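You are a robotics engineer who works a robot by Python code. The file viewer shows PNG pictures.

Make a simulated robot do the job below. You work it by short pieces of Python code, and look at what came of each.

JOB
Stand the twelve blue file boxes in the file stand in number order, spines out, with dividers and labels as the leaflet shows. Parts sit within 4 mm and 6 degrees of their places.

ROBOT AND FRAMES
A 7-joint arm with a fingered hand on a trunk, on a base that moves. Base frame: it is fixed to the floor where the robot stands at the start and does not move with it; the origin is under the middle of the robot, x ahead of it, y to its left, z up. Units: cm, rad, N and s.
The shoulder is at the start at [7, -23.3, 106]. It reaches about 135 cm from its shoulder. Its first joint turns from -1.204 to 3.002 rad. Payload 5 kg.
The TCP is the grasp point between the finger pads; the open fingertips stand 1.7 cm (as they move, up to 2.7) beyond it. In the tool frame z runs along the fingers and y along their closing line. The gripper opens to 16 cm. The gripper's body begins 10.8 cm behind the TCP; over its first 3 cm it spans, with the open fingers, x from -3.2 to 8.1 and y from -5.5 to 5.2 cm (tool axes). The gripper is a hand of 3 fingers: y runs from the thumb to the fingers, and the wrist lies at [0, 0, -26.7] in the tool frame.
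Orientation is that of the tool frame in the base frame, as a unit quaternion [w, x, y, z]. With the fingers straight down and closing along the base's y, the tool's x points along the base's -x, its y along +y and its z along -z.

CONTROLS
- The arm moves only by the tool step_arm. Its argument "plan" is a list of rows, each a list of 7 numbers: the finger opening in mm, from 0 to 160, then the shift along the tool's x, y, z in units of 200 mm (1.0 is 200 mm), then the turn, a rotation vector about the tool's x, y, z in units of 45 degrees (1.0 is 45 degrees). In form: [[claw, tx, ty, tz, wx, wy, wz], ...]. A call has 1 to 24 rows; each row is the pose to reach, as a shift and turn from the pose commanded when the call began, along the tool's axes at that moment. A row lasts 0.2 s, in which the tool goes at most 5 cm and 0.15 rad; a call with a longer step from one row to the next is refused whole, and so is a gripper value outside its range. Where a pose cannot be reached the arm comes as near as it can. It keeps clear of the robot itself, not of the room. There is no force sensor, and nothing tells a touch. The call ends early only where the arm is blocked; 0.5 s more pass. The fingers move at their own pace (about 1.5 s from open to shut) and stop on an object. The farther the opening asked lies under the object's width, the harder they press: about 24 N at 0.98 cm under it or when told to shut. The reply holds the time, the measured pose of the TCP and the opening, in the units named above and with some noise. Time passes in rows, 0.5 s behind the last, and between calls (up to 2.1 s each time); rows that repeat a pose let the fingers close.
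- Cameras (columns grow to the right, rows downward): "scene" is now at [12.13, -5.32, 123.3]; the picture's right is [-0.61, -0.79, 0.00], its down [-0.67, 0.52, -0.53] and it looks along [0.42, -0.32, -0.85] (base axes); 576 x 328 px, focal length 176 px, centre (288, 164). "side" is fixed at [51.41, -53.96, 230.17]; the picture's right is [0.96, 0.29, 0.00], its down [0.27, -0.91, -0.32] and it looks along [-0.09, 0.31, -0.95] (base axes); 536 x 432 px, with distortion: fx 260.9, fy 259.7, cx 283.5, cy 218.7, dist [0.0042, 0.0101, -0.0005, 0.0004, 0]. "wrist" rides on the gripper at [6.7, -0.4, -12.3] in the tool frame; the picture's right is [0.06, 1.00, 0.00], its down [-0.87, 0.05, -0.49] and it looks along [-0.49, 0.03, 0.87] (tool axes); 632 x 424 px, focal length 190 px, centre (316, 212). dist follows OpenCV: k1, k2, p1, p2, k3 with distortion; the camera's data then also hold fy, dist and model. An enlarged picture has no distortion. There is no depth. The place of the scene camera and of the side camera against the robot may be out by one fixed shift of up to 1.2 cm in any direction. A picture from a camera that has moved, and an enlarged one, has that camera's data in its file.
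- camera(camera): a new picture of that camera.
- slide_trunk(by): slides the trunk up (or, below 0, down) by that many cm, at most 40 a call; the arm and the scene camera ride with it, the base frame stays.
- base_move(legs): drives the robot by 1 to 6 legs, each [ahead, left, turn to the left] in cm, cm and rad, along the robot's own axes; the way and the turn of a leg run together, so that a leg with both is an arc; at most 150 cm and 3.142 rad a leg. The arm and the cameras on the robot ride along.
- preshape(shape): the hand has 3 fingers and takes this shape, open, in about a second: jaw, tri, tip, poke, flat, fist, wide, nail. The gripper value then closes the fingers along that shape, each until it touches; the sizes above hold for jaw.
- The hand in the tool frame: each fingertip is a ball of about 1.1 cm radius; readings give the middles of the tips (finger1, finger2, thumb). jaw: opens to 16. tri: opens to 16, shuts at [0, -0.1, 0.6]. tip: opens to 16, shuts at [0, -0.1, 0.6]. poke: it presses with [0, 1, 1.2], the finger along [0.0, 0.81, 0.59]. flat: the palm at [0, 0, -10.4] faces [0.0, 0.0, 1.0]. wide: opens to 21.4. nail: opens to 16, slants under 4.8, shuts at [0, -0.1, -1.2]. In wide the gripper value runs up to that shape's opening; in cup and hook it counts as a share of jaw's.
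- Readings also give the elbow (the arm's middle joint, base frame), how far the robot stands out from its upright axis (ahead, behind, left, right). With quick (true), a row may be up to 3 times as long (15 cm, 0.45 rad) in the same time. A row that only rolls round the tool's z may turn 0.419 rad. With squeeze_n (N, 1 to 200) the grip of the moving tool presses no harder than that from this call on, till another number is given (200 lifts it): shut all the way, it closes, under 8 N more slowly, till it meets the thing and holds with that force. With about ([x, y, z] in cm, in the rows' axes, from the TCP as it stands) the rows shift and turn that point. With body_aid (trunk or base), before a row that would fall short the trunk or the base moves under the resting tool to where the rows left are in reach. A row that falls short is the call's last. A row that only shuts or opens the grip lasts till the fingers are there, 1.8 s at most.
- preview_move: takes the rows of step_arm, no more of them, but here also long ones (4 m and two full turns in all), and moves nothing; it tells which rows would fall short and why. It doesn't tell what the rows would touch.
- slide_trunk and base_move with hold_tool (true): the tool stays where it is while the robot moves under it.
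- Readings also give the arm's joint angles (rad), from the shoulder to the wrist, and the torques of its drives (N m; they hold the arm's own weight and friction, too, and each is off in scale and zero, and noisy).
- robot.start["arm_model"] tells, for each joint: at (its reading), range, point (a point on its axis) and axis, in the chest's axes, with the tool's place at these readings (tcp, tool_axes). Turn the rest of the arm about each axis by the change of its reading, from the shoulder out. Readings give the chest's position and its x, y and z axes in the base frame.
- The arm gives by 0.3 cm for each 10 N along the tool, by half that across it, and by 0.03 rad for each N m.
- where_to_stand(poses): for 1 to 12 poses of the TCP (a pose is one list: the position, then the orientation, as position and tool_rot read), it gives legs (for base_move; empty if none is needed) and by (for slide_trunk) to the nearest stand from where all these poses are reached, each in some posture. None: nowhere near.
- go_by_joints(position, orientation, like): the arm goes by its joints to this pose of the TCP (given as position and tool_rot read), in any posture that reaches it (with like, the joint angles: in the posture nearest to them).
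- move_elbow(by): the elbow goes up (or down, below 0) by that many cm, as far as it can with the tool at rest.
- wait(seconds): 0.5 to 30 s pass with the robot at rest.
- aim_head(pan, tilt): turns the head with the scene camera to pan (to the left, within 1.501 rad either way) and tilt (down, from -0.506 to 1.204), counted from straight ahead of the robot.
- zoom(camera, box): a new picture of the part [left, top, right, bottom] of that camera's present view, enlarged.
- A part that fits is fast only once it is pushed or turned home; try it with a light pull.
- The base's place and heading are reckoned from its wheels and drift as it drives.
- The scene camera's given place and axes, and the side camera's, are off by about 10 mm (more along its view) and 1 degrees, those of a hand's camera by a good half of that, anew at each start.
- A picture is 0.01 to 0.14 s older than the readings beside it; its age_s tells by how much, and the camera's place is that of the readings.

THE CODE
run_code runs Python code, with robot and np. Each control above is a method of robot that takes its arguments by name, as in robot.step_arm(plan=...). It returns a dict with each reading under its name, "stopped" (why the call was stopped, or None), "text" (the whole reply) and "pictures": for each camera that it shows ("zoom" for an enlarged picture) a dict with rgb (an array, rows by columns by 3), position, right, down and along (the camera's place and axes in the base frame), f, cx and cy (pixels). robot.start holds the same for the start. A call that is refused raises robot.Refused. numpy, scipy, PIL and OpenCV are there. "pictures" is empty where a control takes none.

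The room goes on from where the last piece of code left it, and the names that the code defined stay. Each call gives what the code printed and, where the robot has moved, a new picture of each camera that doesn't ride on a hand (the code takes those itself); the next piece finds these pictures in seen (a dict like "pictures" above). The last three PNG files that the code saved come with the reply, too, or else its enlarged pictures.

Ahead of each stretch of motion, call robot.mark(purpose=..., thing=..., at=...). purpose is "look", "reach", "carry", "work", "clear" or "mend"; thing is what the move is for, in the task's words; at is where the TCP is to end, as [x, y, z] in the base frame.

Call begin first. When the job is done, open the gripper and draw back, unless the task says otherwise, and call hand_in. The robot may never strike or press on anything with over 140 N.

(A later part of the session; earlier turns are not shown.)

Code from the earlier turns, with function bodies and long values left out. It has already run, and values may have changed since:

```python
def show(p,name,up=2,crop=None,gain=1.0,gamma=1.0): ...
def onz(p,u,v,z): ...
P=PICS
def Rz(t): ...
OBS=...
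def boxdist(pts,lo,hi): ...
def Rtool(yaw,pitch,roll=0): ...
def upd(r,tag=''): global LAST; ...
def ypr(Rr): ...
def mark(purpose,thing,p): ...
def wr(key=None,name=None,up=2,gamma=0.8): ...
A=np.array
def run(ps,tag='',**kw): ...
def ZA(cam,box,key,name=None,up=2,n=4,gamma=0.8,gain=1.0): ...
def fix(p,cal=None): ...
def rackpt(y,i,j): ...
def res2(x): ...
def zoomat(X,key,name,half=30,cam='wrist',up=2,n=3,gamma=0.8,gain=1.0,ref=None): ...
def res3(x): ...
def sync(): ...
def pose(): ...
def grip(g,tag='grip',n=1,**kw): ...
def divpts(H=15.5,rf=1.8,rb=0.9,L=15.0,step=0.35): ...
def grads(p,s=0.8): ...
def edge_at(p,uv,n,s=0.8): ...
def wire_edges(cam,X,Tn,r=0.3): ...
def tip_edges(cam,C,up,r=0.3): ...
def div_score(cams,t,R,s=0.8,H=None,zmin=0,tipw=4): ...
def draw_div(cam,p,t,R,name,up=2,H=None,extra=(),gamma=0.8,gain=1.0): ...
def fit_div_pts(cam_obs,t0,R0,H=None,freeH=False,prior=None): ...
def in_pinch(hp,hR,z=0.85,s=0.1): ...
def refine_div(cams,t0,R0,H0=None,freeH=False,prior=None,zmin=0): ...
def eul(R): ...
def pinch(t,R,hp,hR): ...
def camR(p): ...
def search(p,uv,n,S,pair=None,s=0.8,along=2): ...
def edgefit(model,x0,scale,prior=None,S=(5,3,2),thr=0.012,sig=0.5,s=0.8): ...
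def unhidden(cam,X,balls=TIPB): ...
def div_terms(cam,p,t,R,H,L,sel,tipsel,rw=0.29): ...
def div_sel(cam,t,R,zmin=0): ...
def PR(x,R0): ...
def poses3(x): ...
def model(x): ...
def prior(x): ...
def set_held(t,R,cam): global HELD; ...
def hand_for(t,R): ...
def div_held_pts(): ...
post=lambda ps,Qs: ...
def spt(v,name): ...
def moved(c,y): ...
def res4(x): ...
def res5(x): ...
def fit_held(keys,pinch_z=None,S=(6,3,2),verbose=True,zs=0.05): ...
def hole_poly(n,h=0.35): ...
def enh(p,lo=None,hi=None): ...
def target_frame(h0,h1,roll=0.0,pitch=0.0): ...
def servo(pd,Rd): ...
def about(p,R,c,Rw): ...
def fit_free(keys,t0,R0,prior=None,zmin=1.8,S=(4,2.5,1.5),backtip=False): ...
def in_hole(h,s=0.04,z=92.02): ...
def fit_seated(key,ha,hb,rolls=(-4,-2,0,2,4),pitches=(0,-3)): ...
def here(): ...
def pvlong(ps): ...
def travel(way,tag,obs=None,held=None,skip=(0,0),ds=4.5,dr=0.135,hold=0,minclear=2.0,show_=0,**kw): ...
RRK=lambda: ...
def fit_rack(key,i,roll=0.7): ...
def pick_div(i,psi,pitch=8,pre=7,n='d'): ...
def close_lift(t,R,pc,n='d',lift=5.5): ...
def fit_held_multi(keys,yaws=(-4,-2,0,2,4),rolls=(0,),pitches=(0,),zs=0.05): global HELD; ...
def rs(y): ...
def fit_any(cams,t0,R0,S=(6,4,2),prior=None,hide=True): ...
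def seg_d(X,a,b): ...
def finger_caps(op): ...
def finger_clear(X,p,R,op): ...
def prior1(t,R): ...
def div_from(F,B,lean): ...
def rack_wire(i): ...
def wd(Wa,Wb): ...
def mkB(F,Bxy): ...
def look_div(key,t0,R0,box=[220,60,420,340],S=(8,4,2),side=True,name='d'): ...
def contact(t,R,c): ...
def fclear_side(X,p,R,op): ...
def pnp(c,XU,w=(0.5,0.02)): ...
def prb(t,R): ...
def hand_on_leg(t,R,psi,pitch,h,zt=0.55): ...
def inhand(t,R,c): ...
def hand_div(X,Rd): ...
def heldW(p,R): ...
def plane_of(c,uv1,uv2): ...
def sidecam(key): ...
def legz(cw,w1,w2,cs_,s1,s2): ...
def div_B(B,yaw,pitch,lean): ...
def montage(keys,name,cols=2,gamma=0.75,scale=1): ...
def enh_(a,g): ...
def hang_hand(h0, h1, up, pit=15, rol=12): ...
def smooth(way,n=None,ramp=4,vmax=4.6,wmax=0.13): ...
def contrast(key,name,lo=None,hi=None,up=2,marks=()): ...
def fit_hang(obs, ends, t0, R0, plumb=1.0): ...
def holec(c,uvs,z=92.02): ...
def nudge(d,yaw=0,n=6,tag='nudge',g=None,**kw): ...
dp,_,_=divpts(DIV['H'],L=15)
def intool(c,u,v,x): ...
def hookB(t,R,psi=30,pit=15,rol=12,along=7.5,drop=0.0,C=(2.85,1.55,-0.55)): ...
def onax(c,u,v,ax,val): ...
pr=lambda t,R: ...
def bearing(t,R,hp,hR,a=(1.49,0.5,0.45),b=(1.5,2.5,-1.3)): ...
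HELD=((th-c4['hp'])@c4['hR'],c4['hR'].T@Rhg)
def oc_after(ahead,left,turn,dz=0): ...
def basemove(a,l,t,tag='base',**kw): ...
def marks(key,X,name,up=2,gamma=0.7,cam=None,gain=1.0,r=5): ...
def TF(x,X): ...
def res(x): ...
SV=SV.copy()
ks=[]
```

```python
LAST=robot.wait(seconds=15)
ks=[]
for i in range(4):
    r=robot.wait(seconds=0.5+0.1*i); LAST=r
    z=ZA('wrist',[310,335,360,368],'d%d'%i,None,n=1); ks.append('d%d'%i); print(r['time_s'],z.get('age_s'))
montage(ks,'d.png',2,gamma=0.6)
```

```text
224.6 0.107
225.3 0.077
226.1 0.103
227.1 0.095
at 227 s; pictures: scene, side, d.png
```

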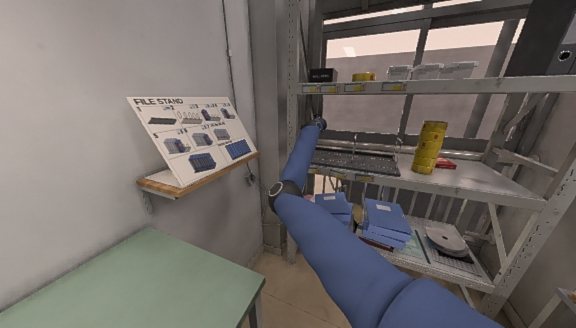

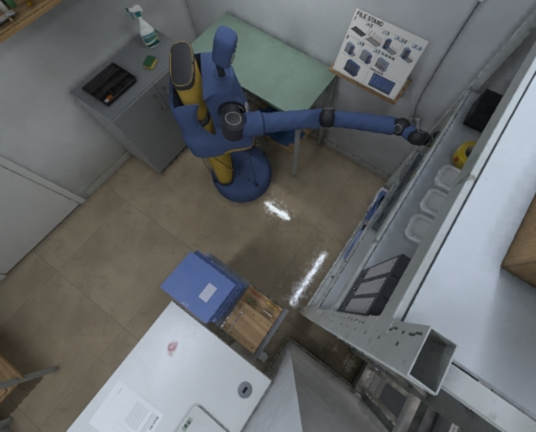

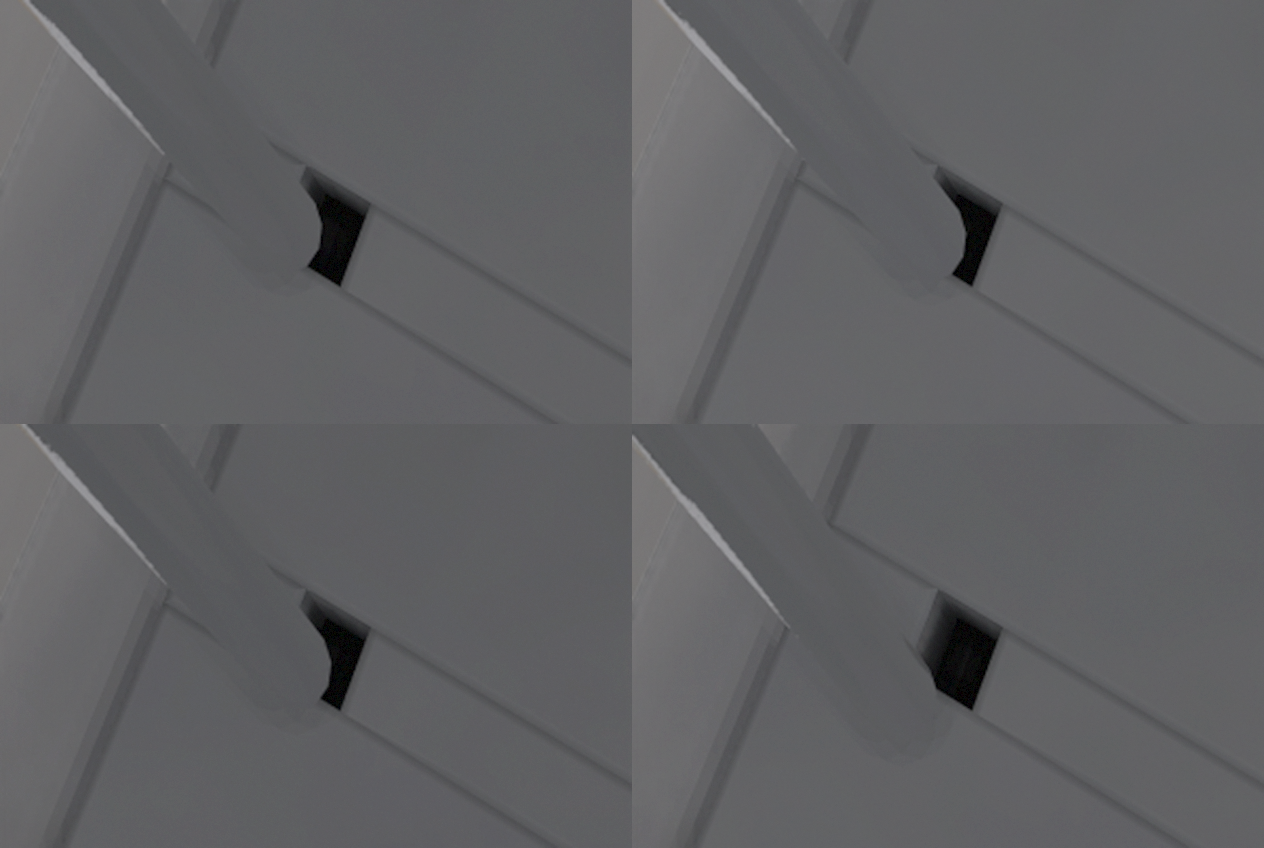

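```python
k1=fix(P['c1']); kb=fix(P['cb']); kf=fix(P['cf']); kh=fix(P['b8h']); ko=fix(P['b8o'])
for k in (k1,kb,kf,kh,ko): print(k['hp'].round(2),ypr(k['hR']))
H1c,sz=holec(k1,[(612,332),(742,408),(680,572),(550,492)]); print('H1',H1c,sz,spt(SV,'H10'))
X=A([onz(kh,u,v,92.02) for u,v in [(200,178),(311,210),(320,293)]]); H2b=(X[0]+X[2])/2; print('H2b',H2b,np.linalg.norm(X[0]-X[1]),np.linalg.norm(X[2]-X[1]),spt(SV,'H21'))
print('dist',np.linalg.norm(H2b-H1c),np.linalg.norm(spt(SV,'H21')-spt(SV,'H10')),'ang',np.degrees(np.arctan2(*(H2b-H1c)[1::-1])),np.degrees(np.arctan2(*(spt(SV,'H21')-spt(SV,'H10'))[1::-1])))
a,b=onz(kf,948/2,65/2,92.02),onz(kf,633/2,840/2,92.02); print('left edge',a,b,np.degrees(np.arctan2(*(a-b)[1::-1])))
a,b=onz(kf,712/2,647/2,92.02),onz(kf,1047/2,847/2,92.02); print('seam',a,b,np.degrees(np.arctan2(*(a-b)[1::-1])))
tg,Rg=k1['hp']+k1['hR']@HELD[0],k1['hR']@HELD[1]
ob=[(kf,0,546,500),(kf,0,619,600),(kf,0,693,700),(kb,2,609,300),(kb,2,327,700),(kb,3,714,400),(kb,3,704,740),(ko,2,520,372)]
th,Rhg,o=fit_hang(ob,[(k1,'f',492,640)],tg,Rg,plumb=2); print(th,th+Rhg@A([15,0,0]),eul(Rhg),o.fun.round(1))
print(bearing(th,Rhg,k1['hp'],k1['hR']))
```

```text
[ 96.79  83.47 109.61] [31.82 15.22 14.98]
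[ 96.79  83.47 109.61] [31.82 15.22 14.98]
[ 96.79  83.47 109.61] [31.82 15.22 14.98]
[ 96.79  83.47 109.61] [31.82 15.22 14.98]
[ 96.79  83.47 109.61] [31.82 15.22 14.98]
H1 [90.98 82.01 92.02] [0.66 0.68 0.65 0.68] [90.28 81.75 92.02]
H2b [106.18  66.1   92.02] 0.6557932041146348 0.6971065701672688 [105.6   66.08  92.02]
dist 22.00780444415371 21.9237469920957 ang -46.298255577618825 -45.65599908837012
left edge [102.69  83.64  92.02] [88.55 83.43 92.02] 0.8438952814280706
seam [91.31 83.47 92.02] [91.37 77.95 92.02] 90.6717808144781
[89.91 81.75 95.39] [104.9   81.95  94.93] [ 0.75  1.76 -0.09] [-0.6  0.1  1.4  0.3 -0.6 -0.1  0.   0.3  0.3  0.7  0.1 -0.  -0.1 -0.3  0.2 -0.1  0.1  0.1]
(np.float64(7.233046366682435), np.float64(0.48574561038543657), np.float64(-0.23251215269643533), np.float64(-0.6459285170699309))
at 227 s; pictures: none, as the robot has not moved
```

```python
m=onz(k1,276,268,95.0); print('mean tip end',m,'offset',H1c-m)
d=H1c-m; d[2]=-2.1
nudge(d,0,13,'align')
ks=[]
for i in range(6):
    r=robot.wait(seconds=0.5+0.07*i); LAST=r
    z=ZA('wrist',[310,335,360,368],'d%d'%i,None,n=1); ks.append('d%d'%i)
montage(ks,'d.png',3,gamma=0.6,scale=0.67)
k1=fix(P['d5']); print(k1['hp'])
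```

```text
mean tip end [90.31 81.71 95.  ] offset [ 0.67  0.31 -2.98]
align t 230.2 stop None room [ 97.37  83.79 107.32] ypr [31.99 15.18 15.  ] open 0.0 q [ 1.4  -0.12  0.92  1.04  0.38 -0.8   0.66] el [26. 67. 98.] zc 105.98
   model [ 1.4  -0.11  0.92  1.02  0.36 -0.79  0.67]
[ 97.29  83.72 107.5 ]
at 235 s; pictures: scene, side, d.png
```

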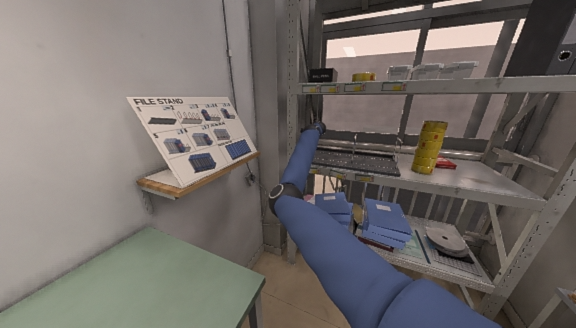

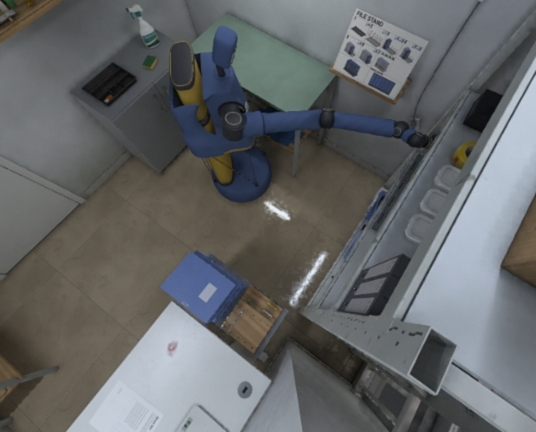

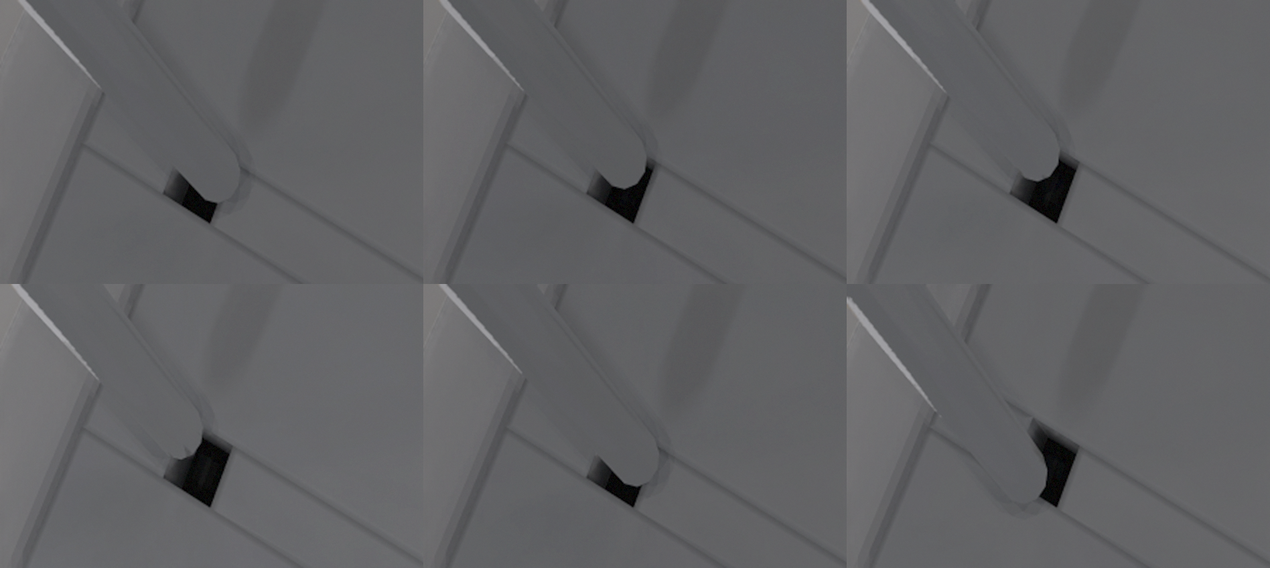

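```python
Hc=onz(k1,198/0.67,187/0.67,92.02)
for z in (92.5,92.85,93.2): print(z,(Hc-onz(k1,192/0.67,167/0.67,z)).round(2))
ZA('wrist',[325,120,415,185],'cb',None,n=1); show(P['cb'],'cb.png',2,gamma=0.7)
ZA('wrist',[245,255,385,370],'cf',None,n=1); show(P['cf'],'cf.png',2,gamma=0.7,gain=1.3)
```

```text
92.5 [-0.12 -0.07 -0.48]
92.85 [-0.09 -0.   -0.83]
93.2 [-0.07  0.06 -1.18]
at 235 s; pictures: cb.png, cf.png
```

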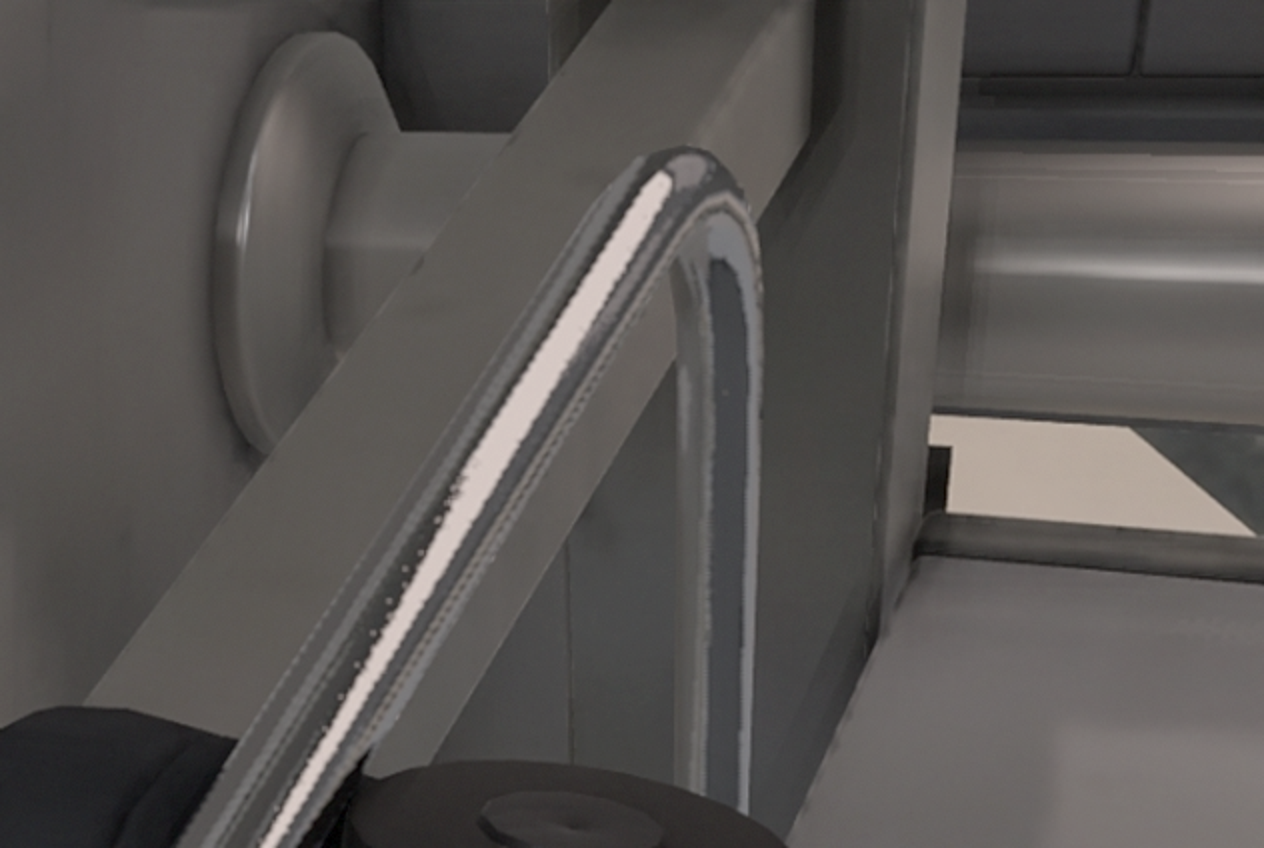

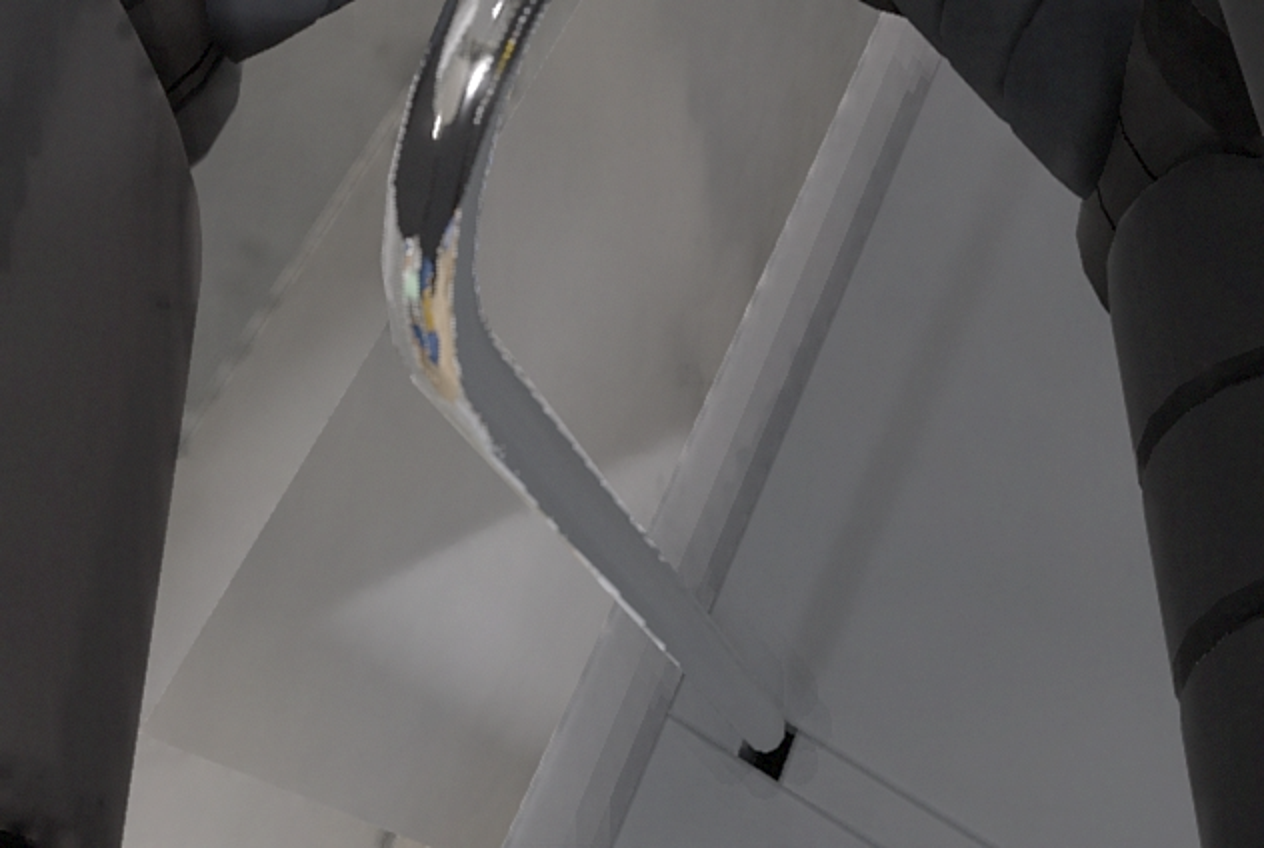

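```python
kb=fix(P['cb']); kf=fix(P['cf'])
tg,Rg=kb['hp']+kb['hR']@HELD[0],kb['hR']@HELD[1]
ob=[(kf,0,534,450),(kf,0,617,550),(kf,0,699,650),(kb,2,600,300),(kb,2,328,700),(kb,3,720,400),(kb,3,715,740)]
th,Rhg,o=fit_hang(ob,[(kf,'f',760,727)],tg,Rg,plumb=2); print(th,th+Rhg@A([15,0,0]),eul(Rhg),o.fun.round(1))
print(bearing(th,Rhg,kb['hp'],kb['hR']))
a,b=onz(kf,939/2,57/2,92.02),onz(kf,612/2,845/2,92.02); print('left edge',a,b,np.degrees(np.arctan2(*(a-b)[1::-1])))
a,b=onz(kf,797/2,728/2,92.02),onz(kf,994/2,847/2,92.02); print('seam',a,b,np.degrees(np.arctan2(*(a-b)[1::-1])))
print(Hc)
```

```text
[91.03 82.04 92.84] [106.03  82.07  92.9 ] [ 0.09 -0.23 -0.65] [-0.2  0.1  0.3  0.2 -0.2  0.1 -0.2  0.   0.2  0.  -0.3  0.2 -0.3 -0.  -0.2 -0.1 -0. ]
(np.float64(7.216858388462733), np.float64(0.4398748762249472), np.float64(-0.417874919874214), np.float64(-0.6332114378315169))
left edge [102.2   83.61  92.02] [88.87 83.42 92.02] 0.8356664891906488
seam [91.3  81.66 92.02] [91.35 78.74 92.02] 90.93659955531602
[90.86 81.92 92.02]
at 235 s; pictures: none, as the robot has not moved
```

```python
g0,p0,R0=here(); R1=Rz(np.radians(0.45))@R0
ps=[(0,p0+A([-0.08*min(1,k/3),0.04*min(1,k/3),-z]),Rz(np.radians(0.45*min(1,k/3)))@R0) for k,z in enumerate([0.1,0.22,0.35,0.5,0.65,0.8,0.95,1.1,1.3,1.5],1)]
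run(ps,'down')
ZA('wrist',[310,335,360,368],'e0',None,n=1); ZA('wrist',[310,335,360,368],'e0',None,n=1)
ZA('wrist',[325,120,415,185],'cb',None,n=1); ZA('wrist',[245,255,385,370],'cf',None,n=1); wr('e1')
montage(['e0','cb','cf','e1'],'e.png',2,gamma=0.6)
```

```text
down t 237.7 stop None room [ 97.22  83.67 105.96] ypr [32.5  15.26 15.08] open 0.0 q [ 1.38 -0.13  0.93  1.05  0.36 -0.81  0.66] el [26. 68. 98.] zc 105.98
   model [ 1.38 -0.12  0.94  1.03  0.34 -0.8   0.67]
at 238 s; pictures: scene, side, e.png
```

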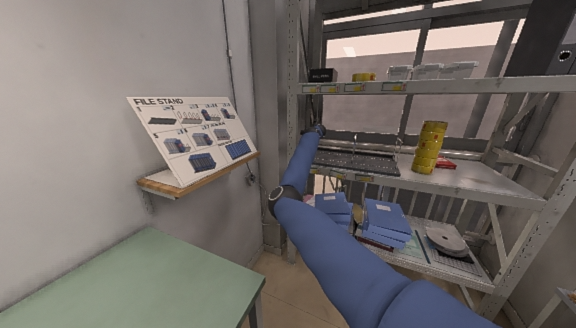

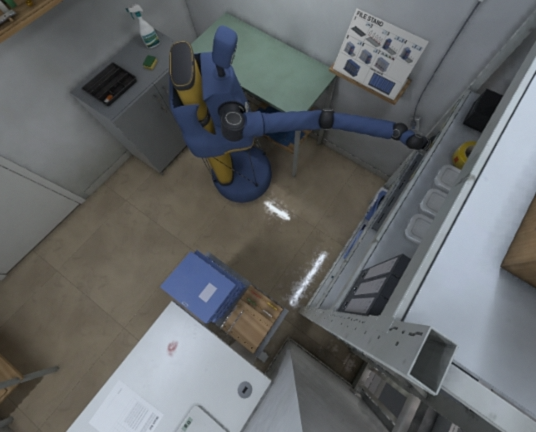

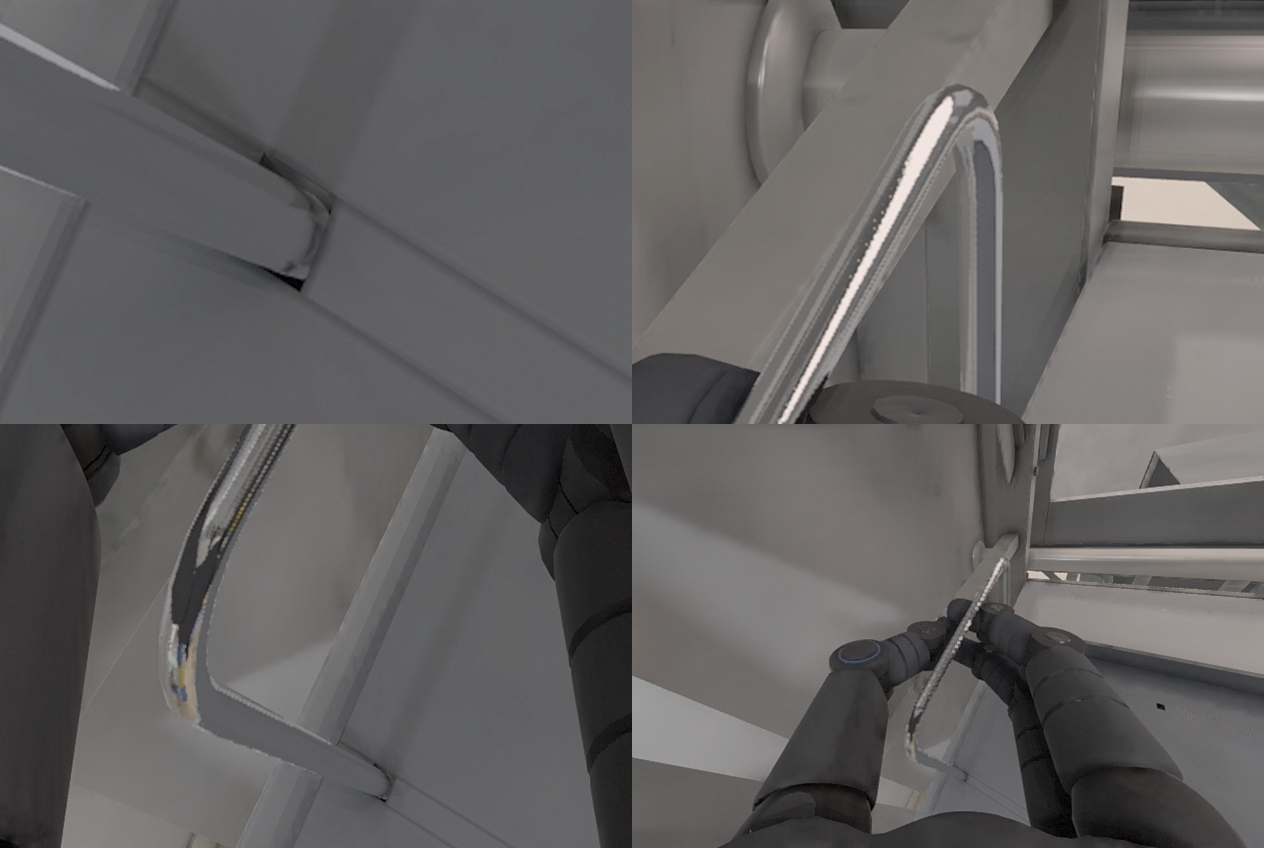

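```python
ZA('wrist',[325,120,415,185],'cb',None,n=2); show(P['cb'],'cb.png',2,gamma=0.7)
ZA('wrist',[245,255,385,370],'cf',None,n=2); show(P['cf'],'cf.png',2,gamma=0.7,gain=1.3)
ZA('wrist',[270,165,420,265],'cm',None,n=2); show(P['cm'],'cm.png',2,gamma=0.6,gain=1.2)
```

```text
at 238 s; pictures: cb.png, cf.png, cm.png
```

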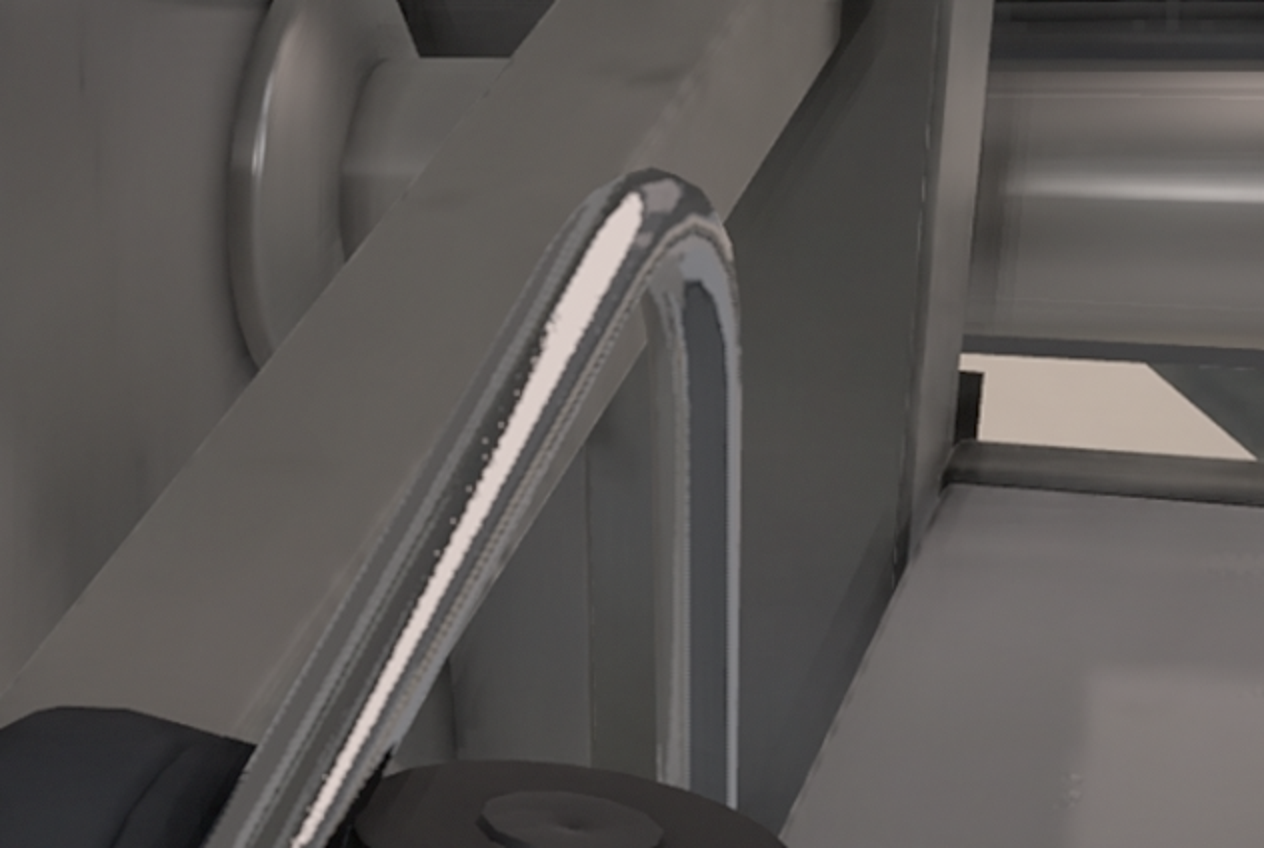

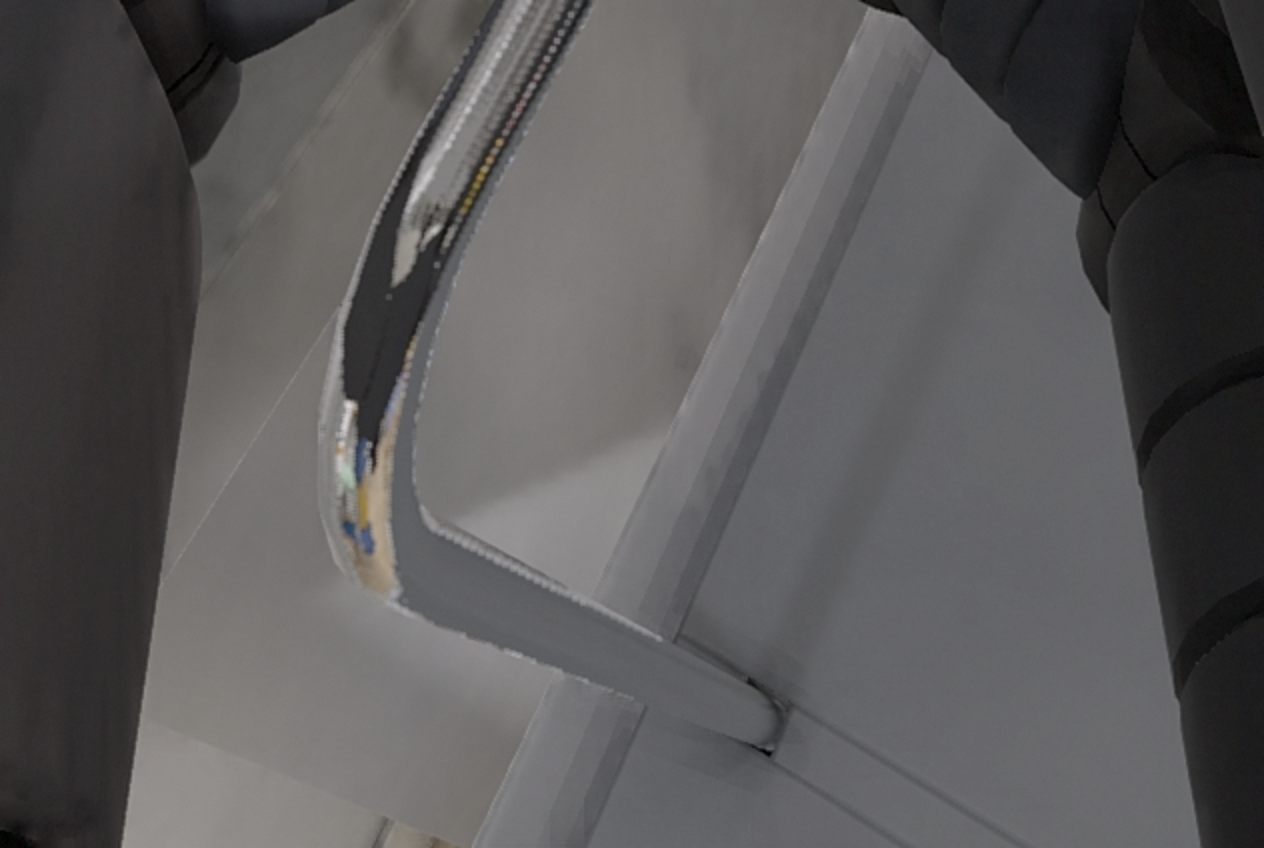

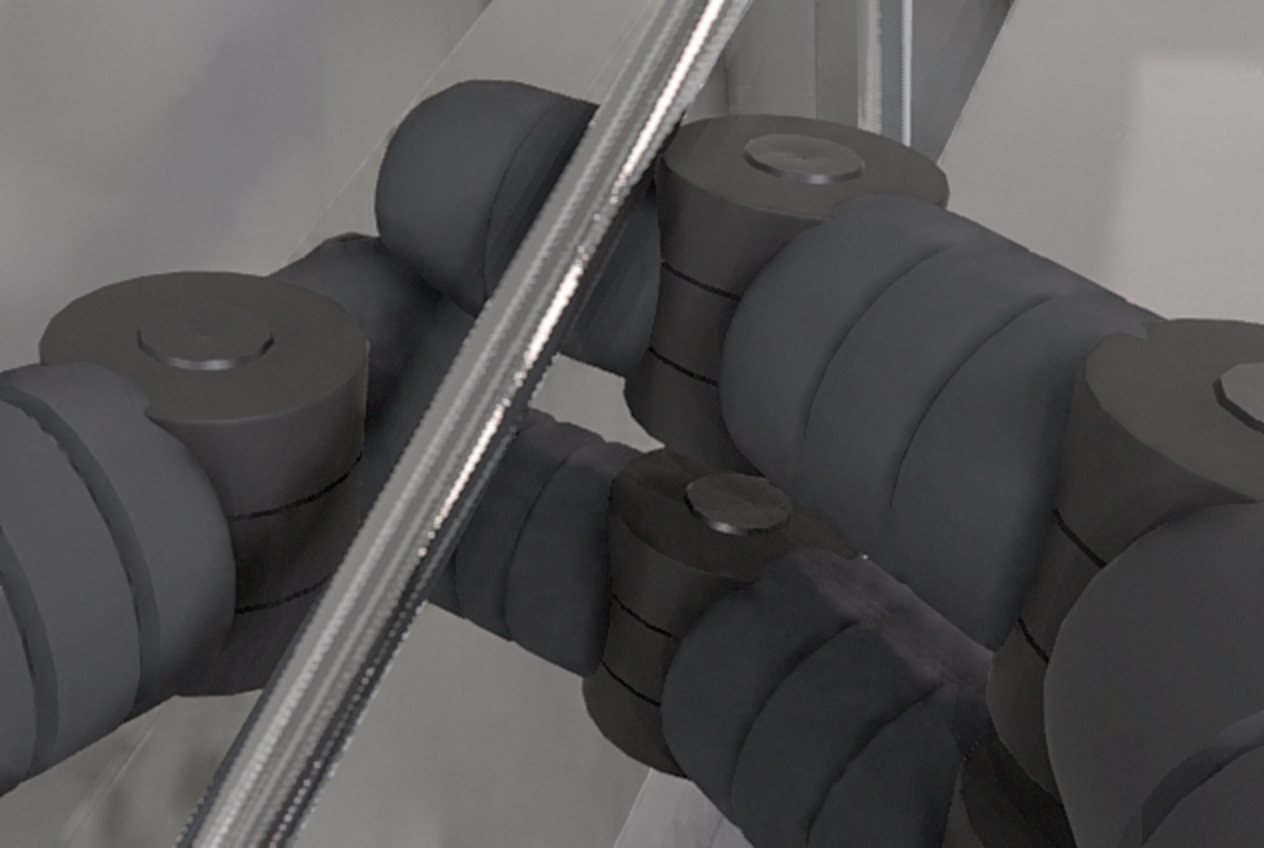

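```python
kb=fix(P['cb']); kf=fix(P['cf']); km=fix(P['cm']); k0=fix(P['e0'])
X=A([onz(k0,u,v,92.02) for u,v in [(263,152),(333,195),(302,290)]]); Hc=(X[0]+X[2])/2; print('hole',Hc)
a,b=onz(kf,930/2,48/2,92.02),onz(kf,589/2,845/2,92.02); ya=np.degrees(np.arctan2(*(a-b)[1::-1])); print('left edge',a,b,ya)
a,b=onz(kf,790/2,706/2,92.02),onz(kf,1030/2,847/2,92.02); print('seam',np.degrees(np.arctan2(*(a-b)[1::-1])))
ob=[(kf,0,500,598),(kf,0,620,655),(kf,0,720,701),(kf,2,537,10),(kf,2,471,130),(km,2,687,30),(km,2,480,400),(km,2,247,820),(kb,2,553,350),(kb,2,350,700),(kb,3,697,450),(kb,3,698,740)]
ob=[(c,k,u/2,v/2) for c,k,u,v in ob]
tg,Rg=div_from(Hc-A([0,0,0.9]),Hc+A([15,0.2,0.3]),0)
def pr2(t,R):
    s=(92.02-t[2])/R[2,2]; return (t+R[:,2]*s-Hc)[:2]/0.05
th,Rhg,H_,o=fit_div_pts(ob,tg,Rg,prior=pr2); print(th,th+Rhg@A([15,0,0]),eul(Rhg),o.fun.round(1))
J=o.jac; C=np.linalg.inv(J.T@J); print(np.sqrt(np.diag(C)))
print('back hole',Hc+Rz(np.radians(ya))@A([15,0,0]))
print(bearing(th,Rhg,kb['hp'],kb['hR']))
```

```text
hole [90.85 81.96 92.02]
left edge [101.29  83.58  92.02] [88.52 83.36 92.02] 0.9701149625151175
seam 91.79264561726715
[90.92 81.97 90.85] [105.86  82.27  92.21] [ 1.15 -5.22  0.31] [-0.2  0.3  0.1  0.3 -0.1  0.3  0.2 -0.5 -0.9  0.7 -0.2  0.3 -0.7  0.1  0.   0.  -0.1  0.  -0.   0.   0. ]
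[0.03 0.05 0.09 0.01 0.   0.   1.  ]
back hole [105.85  82.21  92.02]
(np.float64(8.572292296493647), np.float64(0.5568870458982035), np.float64(-0.19884896876103264), np.float64(-0.689997930844787))
at 238 s; pictures: none, as the robot has not moved
```

```python
Wd=th+dp@Rhg.T; Bh=Hc+Rz(np.radians(0.9))@A([15,0,0])
hp0=kb['hp'].copy(); hR0=kb['hR'].copy(); camT=(A(kb['position'])-hp0)@hR0
def vis(X,p,R,op):
    o=p+R@camT; L=np.linspace(o+(X-o)*0.12,X,60); return finger_clear(L,p,R,op)
def obsclear(p,R,op,names=('postL','braceL')):
    S=[(a+(b-a)*s,r) for a,b,r in finger_caps(op) for s in (0,.33,.67,1)]+[(A([0,y,z]),3.2) for y in (-2.3,2.3) for z in (-12,-14.5)]+[(A([-4.4,0,-15]),1.8)]
    X=A([p+R@s for s,r in S]); rr=A([r for s,r in S]); return min((boxdist(X,*OBS[n])-rr).min() for n in names)
for yaw,rol,op,d in [(32.4,15,-1.4,(0,0,0)),(32.4,15,4.5,(0,0,-0.5)),(26,5,4,(0,-1.0,-0.8)),(26,0,4,(0,-1.0,-1)),(24,0,4,(0,-1.5,0)),(24,0,4,(0,-1.7,1.0)),(22,0,4,(0,-1.8,1.5)),(22,-5,4,(0,-1.8,1.5)),(22,0,5,(0,-1.5,1.5)),(22,0,5,(0,-1.0,1.5))]:
    p=hp0+A(d); R=Rtool(yaw,15.2,rol)
    print(yaw,rol,op,d,'wire',round(finger_clear(Wd,p,R,op)-0.3,2),'vis',round(vis(Bh,p,R,op),2),'obs',round(obsclear(p,R,op),1),'bar',((Wd[len(Wd)//2]-p)@R).round(1))
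```

```text
32.4 15 -1.4 (0, 0, 0) wire -0.37 vis -0.25 obs 1.8 bar [ 1.4  0.3 -2.9]
32.4 15 4.5 (0, 0, -0.5) wire 1.24 vis -0.92 obs 2.1 bar [ 1.9  0.1 -3. ]
26 5 4 (0, -1.0, -0.8) wire 1.04 vis 0.06 obs 1.9 bar [ 2.2 -0.2 -2.6]
26 0 4 (0, -1.0, -1) wire 0.9 vis 0.44 obs 1.4 bar [ 2.4 -0.  -2.6]
24 0 4 (0, -1.5, 0) wire 1.0 vis 0.89 obs 1.9 bar [ 1.5 -0.4 -2.2]
24 0 4 (0, -1.7, 1.0) wire 0.94 vis 1.19 obs 2.1 bar [ 0.6 -0.6 -1.8]
22 0 4 (0, -1.8, 1.5) wire 1.14 vis 1.4 obs 1.9 bar [ 0.1 -0.6 -1.7]
22 -5 4 (0, -1.8, 1.5) wire 1.04 vis 1.89 obs 1.9 bar [ 0.2 -0.6 -1.7]
22 0 5 (0, -1.5, 1.5) wire 1.31 vis 1.71 obs 1.6 bar [ 0.1 -0.3 -1.8]
22 0 5 (0, -1.0, 1.5) wire 0.82 vis 1.58 obs 1.3 bar [ 0.   0.1 -2. ]
at 238 s; pictures: none, as the robot has not moved
```

```python
g0,p0,R0=here(); y0=ypr(R0)[0]
ps=[(42,p0+A([0,0,-0.3]),R0),(42,p0+A([0,-0.3,-0.4]),Rtool(y0-2,15,12)),(42,p0+A([0,-0.9,-0.3]),Rtool(y0-5,15,8)),(42,p0+A([0,-1.5,0.3]),Rtool(y0-8,15,4)),(42,p0+A([0,-1.8,0.9]),Rtool(22.5,15,1)),(42,p0+A([0,-1.85,1.1]),Rtool(22,15,0))]
off=hp0-p0
print([[round(finger_clear(Wd,p+off,R,op)-0.3,2) for op in (-1.4,1.5,4.2)] for g,p,R in ps])
mark('mend','divider',ps[-1][1])
run(ps,'uncover')
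wr('f0'); print(marks('f0',[Hc,Bh],'f0.png'))
zoomat(Bh,'f0b','f0b.png',half=14,n=3,gamma=0.6)
```

```text
[[np.float64(-0.08), np.float64(0.4), np.float64(0.97)], [np.float64(-0.06), np.float64(0.4), np.float64(1.02)], [np.float64(-0.18), np.float64(0.27), np.float64(1.11)], [np.float64(-0.77), np.float64(-0.01), np.float64(1.13)], [np.float64(-1.25), np.float64(-0.03), np.float64(1.23)], [np.float64(-1.24), np.float64(-0.0), np.float64(1.25)]]
uncover t 239.3 stop None room [ 97.29  81.77 106.95] ypr [21.67 15.3  -0.08] open 4.05 q [ 1.32 -0.11  0.75  1.06  0.48 -0.69  0.54] el [26. 67. 95.] zc 105.97
   model [ 1.33 -0.11  0.76  1.04  0.47 -0.68  0.55]
[(572.8, 695.2), (663.8, 484.0)]
at 239 s; pictures: scene, side, f0.png, f0b.png
```

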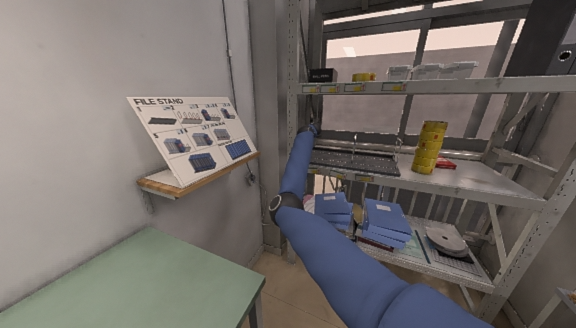

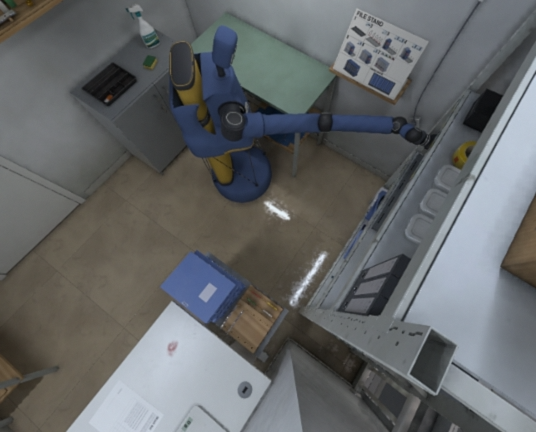

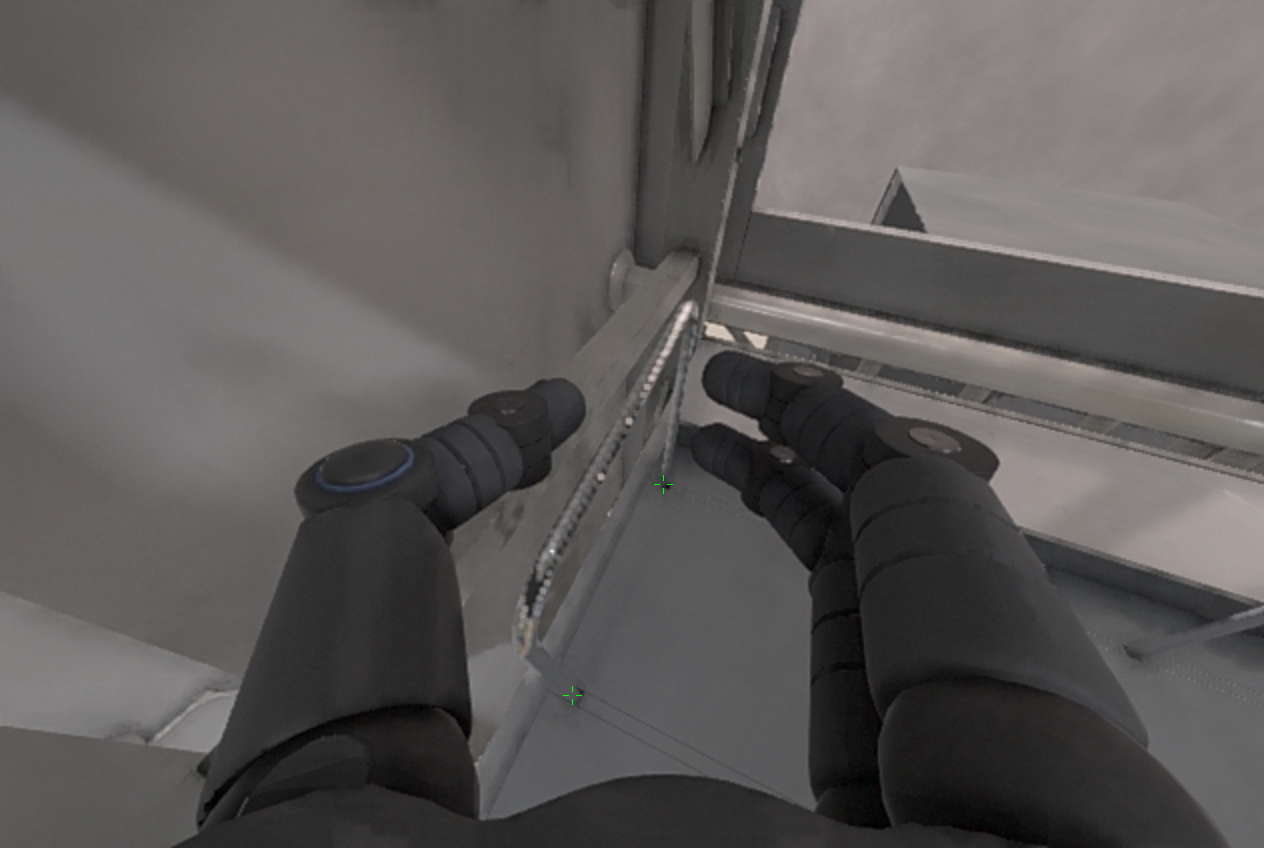

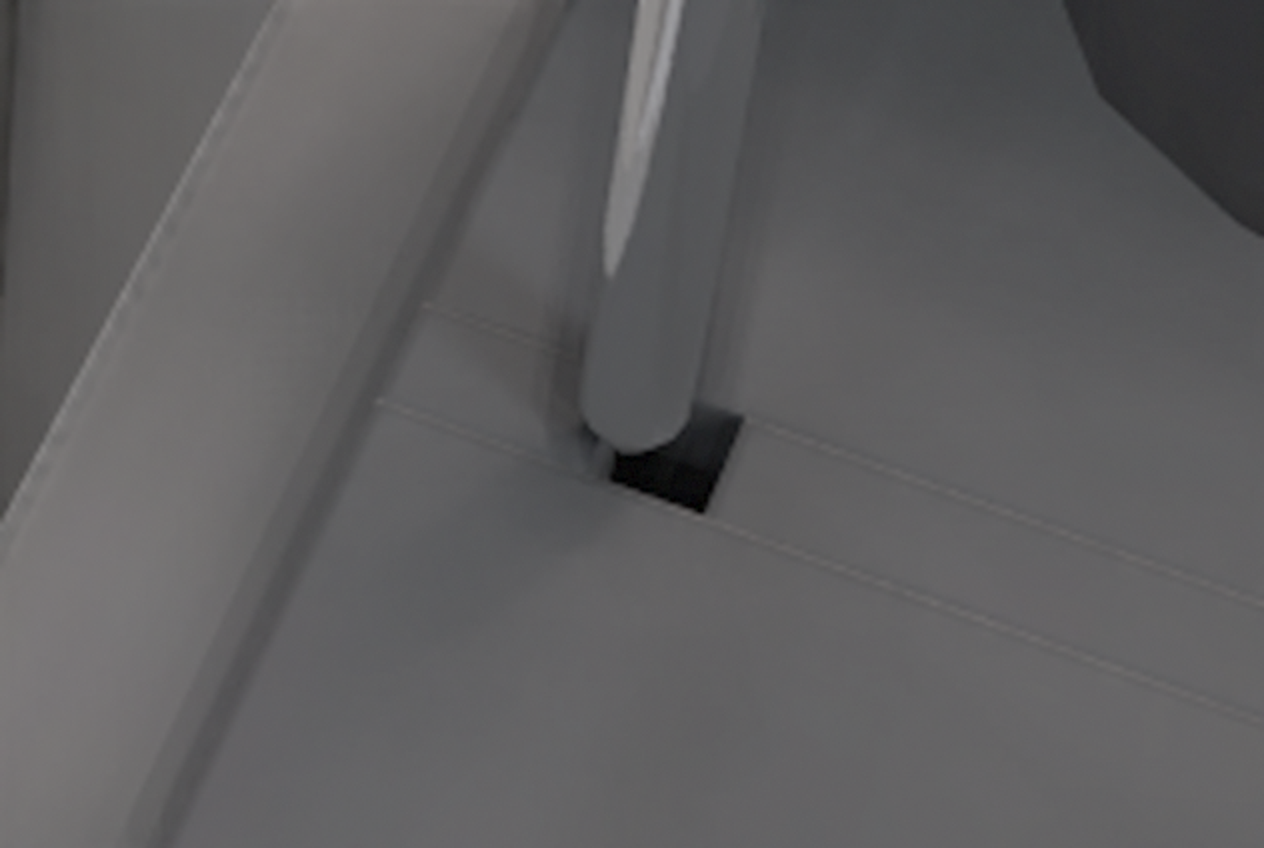

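```python
kz=fix(P['f0b']); k0=fix(P['f0'])
Hb,sz=holec(kz,[(612,478),(705,512),(745,417),(650,385)]); print(Hb,sz)
for z in (92.02,92.15,92.3): print(onz(kz,637/2,408/2,z)-Hb)
draw_div(k0,P['f0'],th,Rhg,'f0o.png')
hp0=k0['hp'].copy()
def contacts(Wd,p,R,op):
    Xl=(Wd-p)@R; out=[]
    for n,(a,b,r) in enumerate(finger_caps(op)):
        d=seg_d(Xl,a,b)-r-0.3; k=d.argmin(); out.append((round(float(d[k]),2),n,Xl[k].round(1).tolist()))
    return sorted(out)[:2]
for dz in (0.6,1.0,1.4):
  for dy in (0,-1,-1.5,-2,-2.5):
    print(dz,dy,contacts(Wd,hp0+A([0,dy,dz]),k0['hR'],4.05))
```

```text
[105.81  81.92  92.02] [0.51 0.67 0.53 0.65]
[0.15 0.28 0.  ]
[0.05 0.26 0.13]
[-0.06  0.24  0.28]
0.6 0 [(1.21, 7, [-0.4, -1.4, -3.1]), (1.38, 0, [1.4, 0.4, 1.5])]
0.6 -1 [(0.21, 7, [-0.3, -2.3, -2.8]), (0.41, 6, [-0.3, -2.3, -2.8])]
0.6 -1.5 [(-0.29, 7, [-0.2, -2.8, -2.6]), (-0.09, 6, [-0.2, -2.8, -2.6])]
0.6 -2 [(-0.79, 7, [-0.2, -3.3, -2.4]), (-0.59, 6, [-0.2, -3.3, -2.4])]
0.6 -2.5 [(-1.28, 7, [-0.1, -3.7, -2.2]), (-1.09, 6, [-0.1, -3.7, -2.2])]
1.0 0 [(1.25, 7, [-0.7, -1.4, -3.0]), (1.43, 6, [-0.4, -1.0, -2.1])]
1.0 -1 [(0.27, 7, [-0.6, -2.3, -2.7]), (0.43, 6, [-0.3, -2.0, -1.7])]
1.0 -1.5 [(-0.21, 7, [-0.6, -2.8, -2.5]), (-0.07, 6, [-0.2, -2.4, -1.6])]
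1.0 -2 [(-0.67, 7, [-0.5, -3.3, -2.3]), (-0.56, 6, [-0.2, -2.9, -1.4])]
1.0 -2.5 [(-1.06, 6, [-0.1, -3.4, -1.2]), (-1.05, 7, [-0.5, -3.7, -2.1])]
1.4 0 [(1.34, 7, [-1.1, -1.4, -2.9]), (1.45, 6, [-0.4, -0.7, -1.1])]
1.4 -1 [(0.41, 7, [-1.0, -2.3, -2.6]), (0.46, 6, [-0.3, -1.6, -0.7])]
1.4 -1.5 [(-0.04, 6, [-0.3, -2.1, -0.5]), (-0.03, 7, [-1.0, -2.8, -2.4])]
1.4 -2 [(-0.54, 6, [-0.2, -2.5, -0.4]), (-0.42, 7, [-0.9, -3.3, -2.2])]
1.4 -2.5 [(-1.04, 6, [-0.0, -2.8, 0.3]), (-0.71, 7, [-0.9, -3.7, -2.0])]
at 239 s; pictures: f0o.png
```

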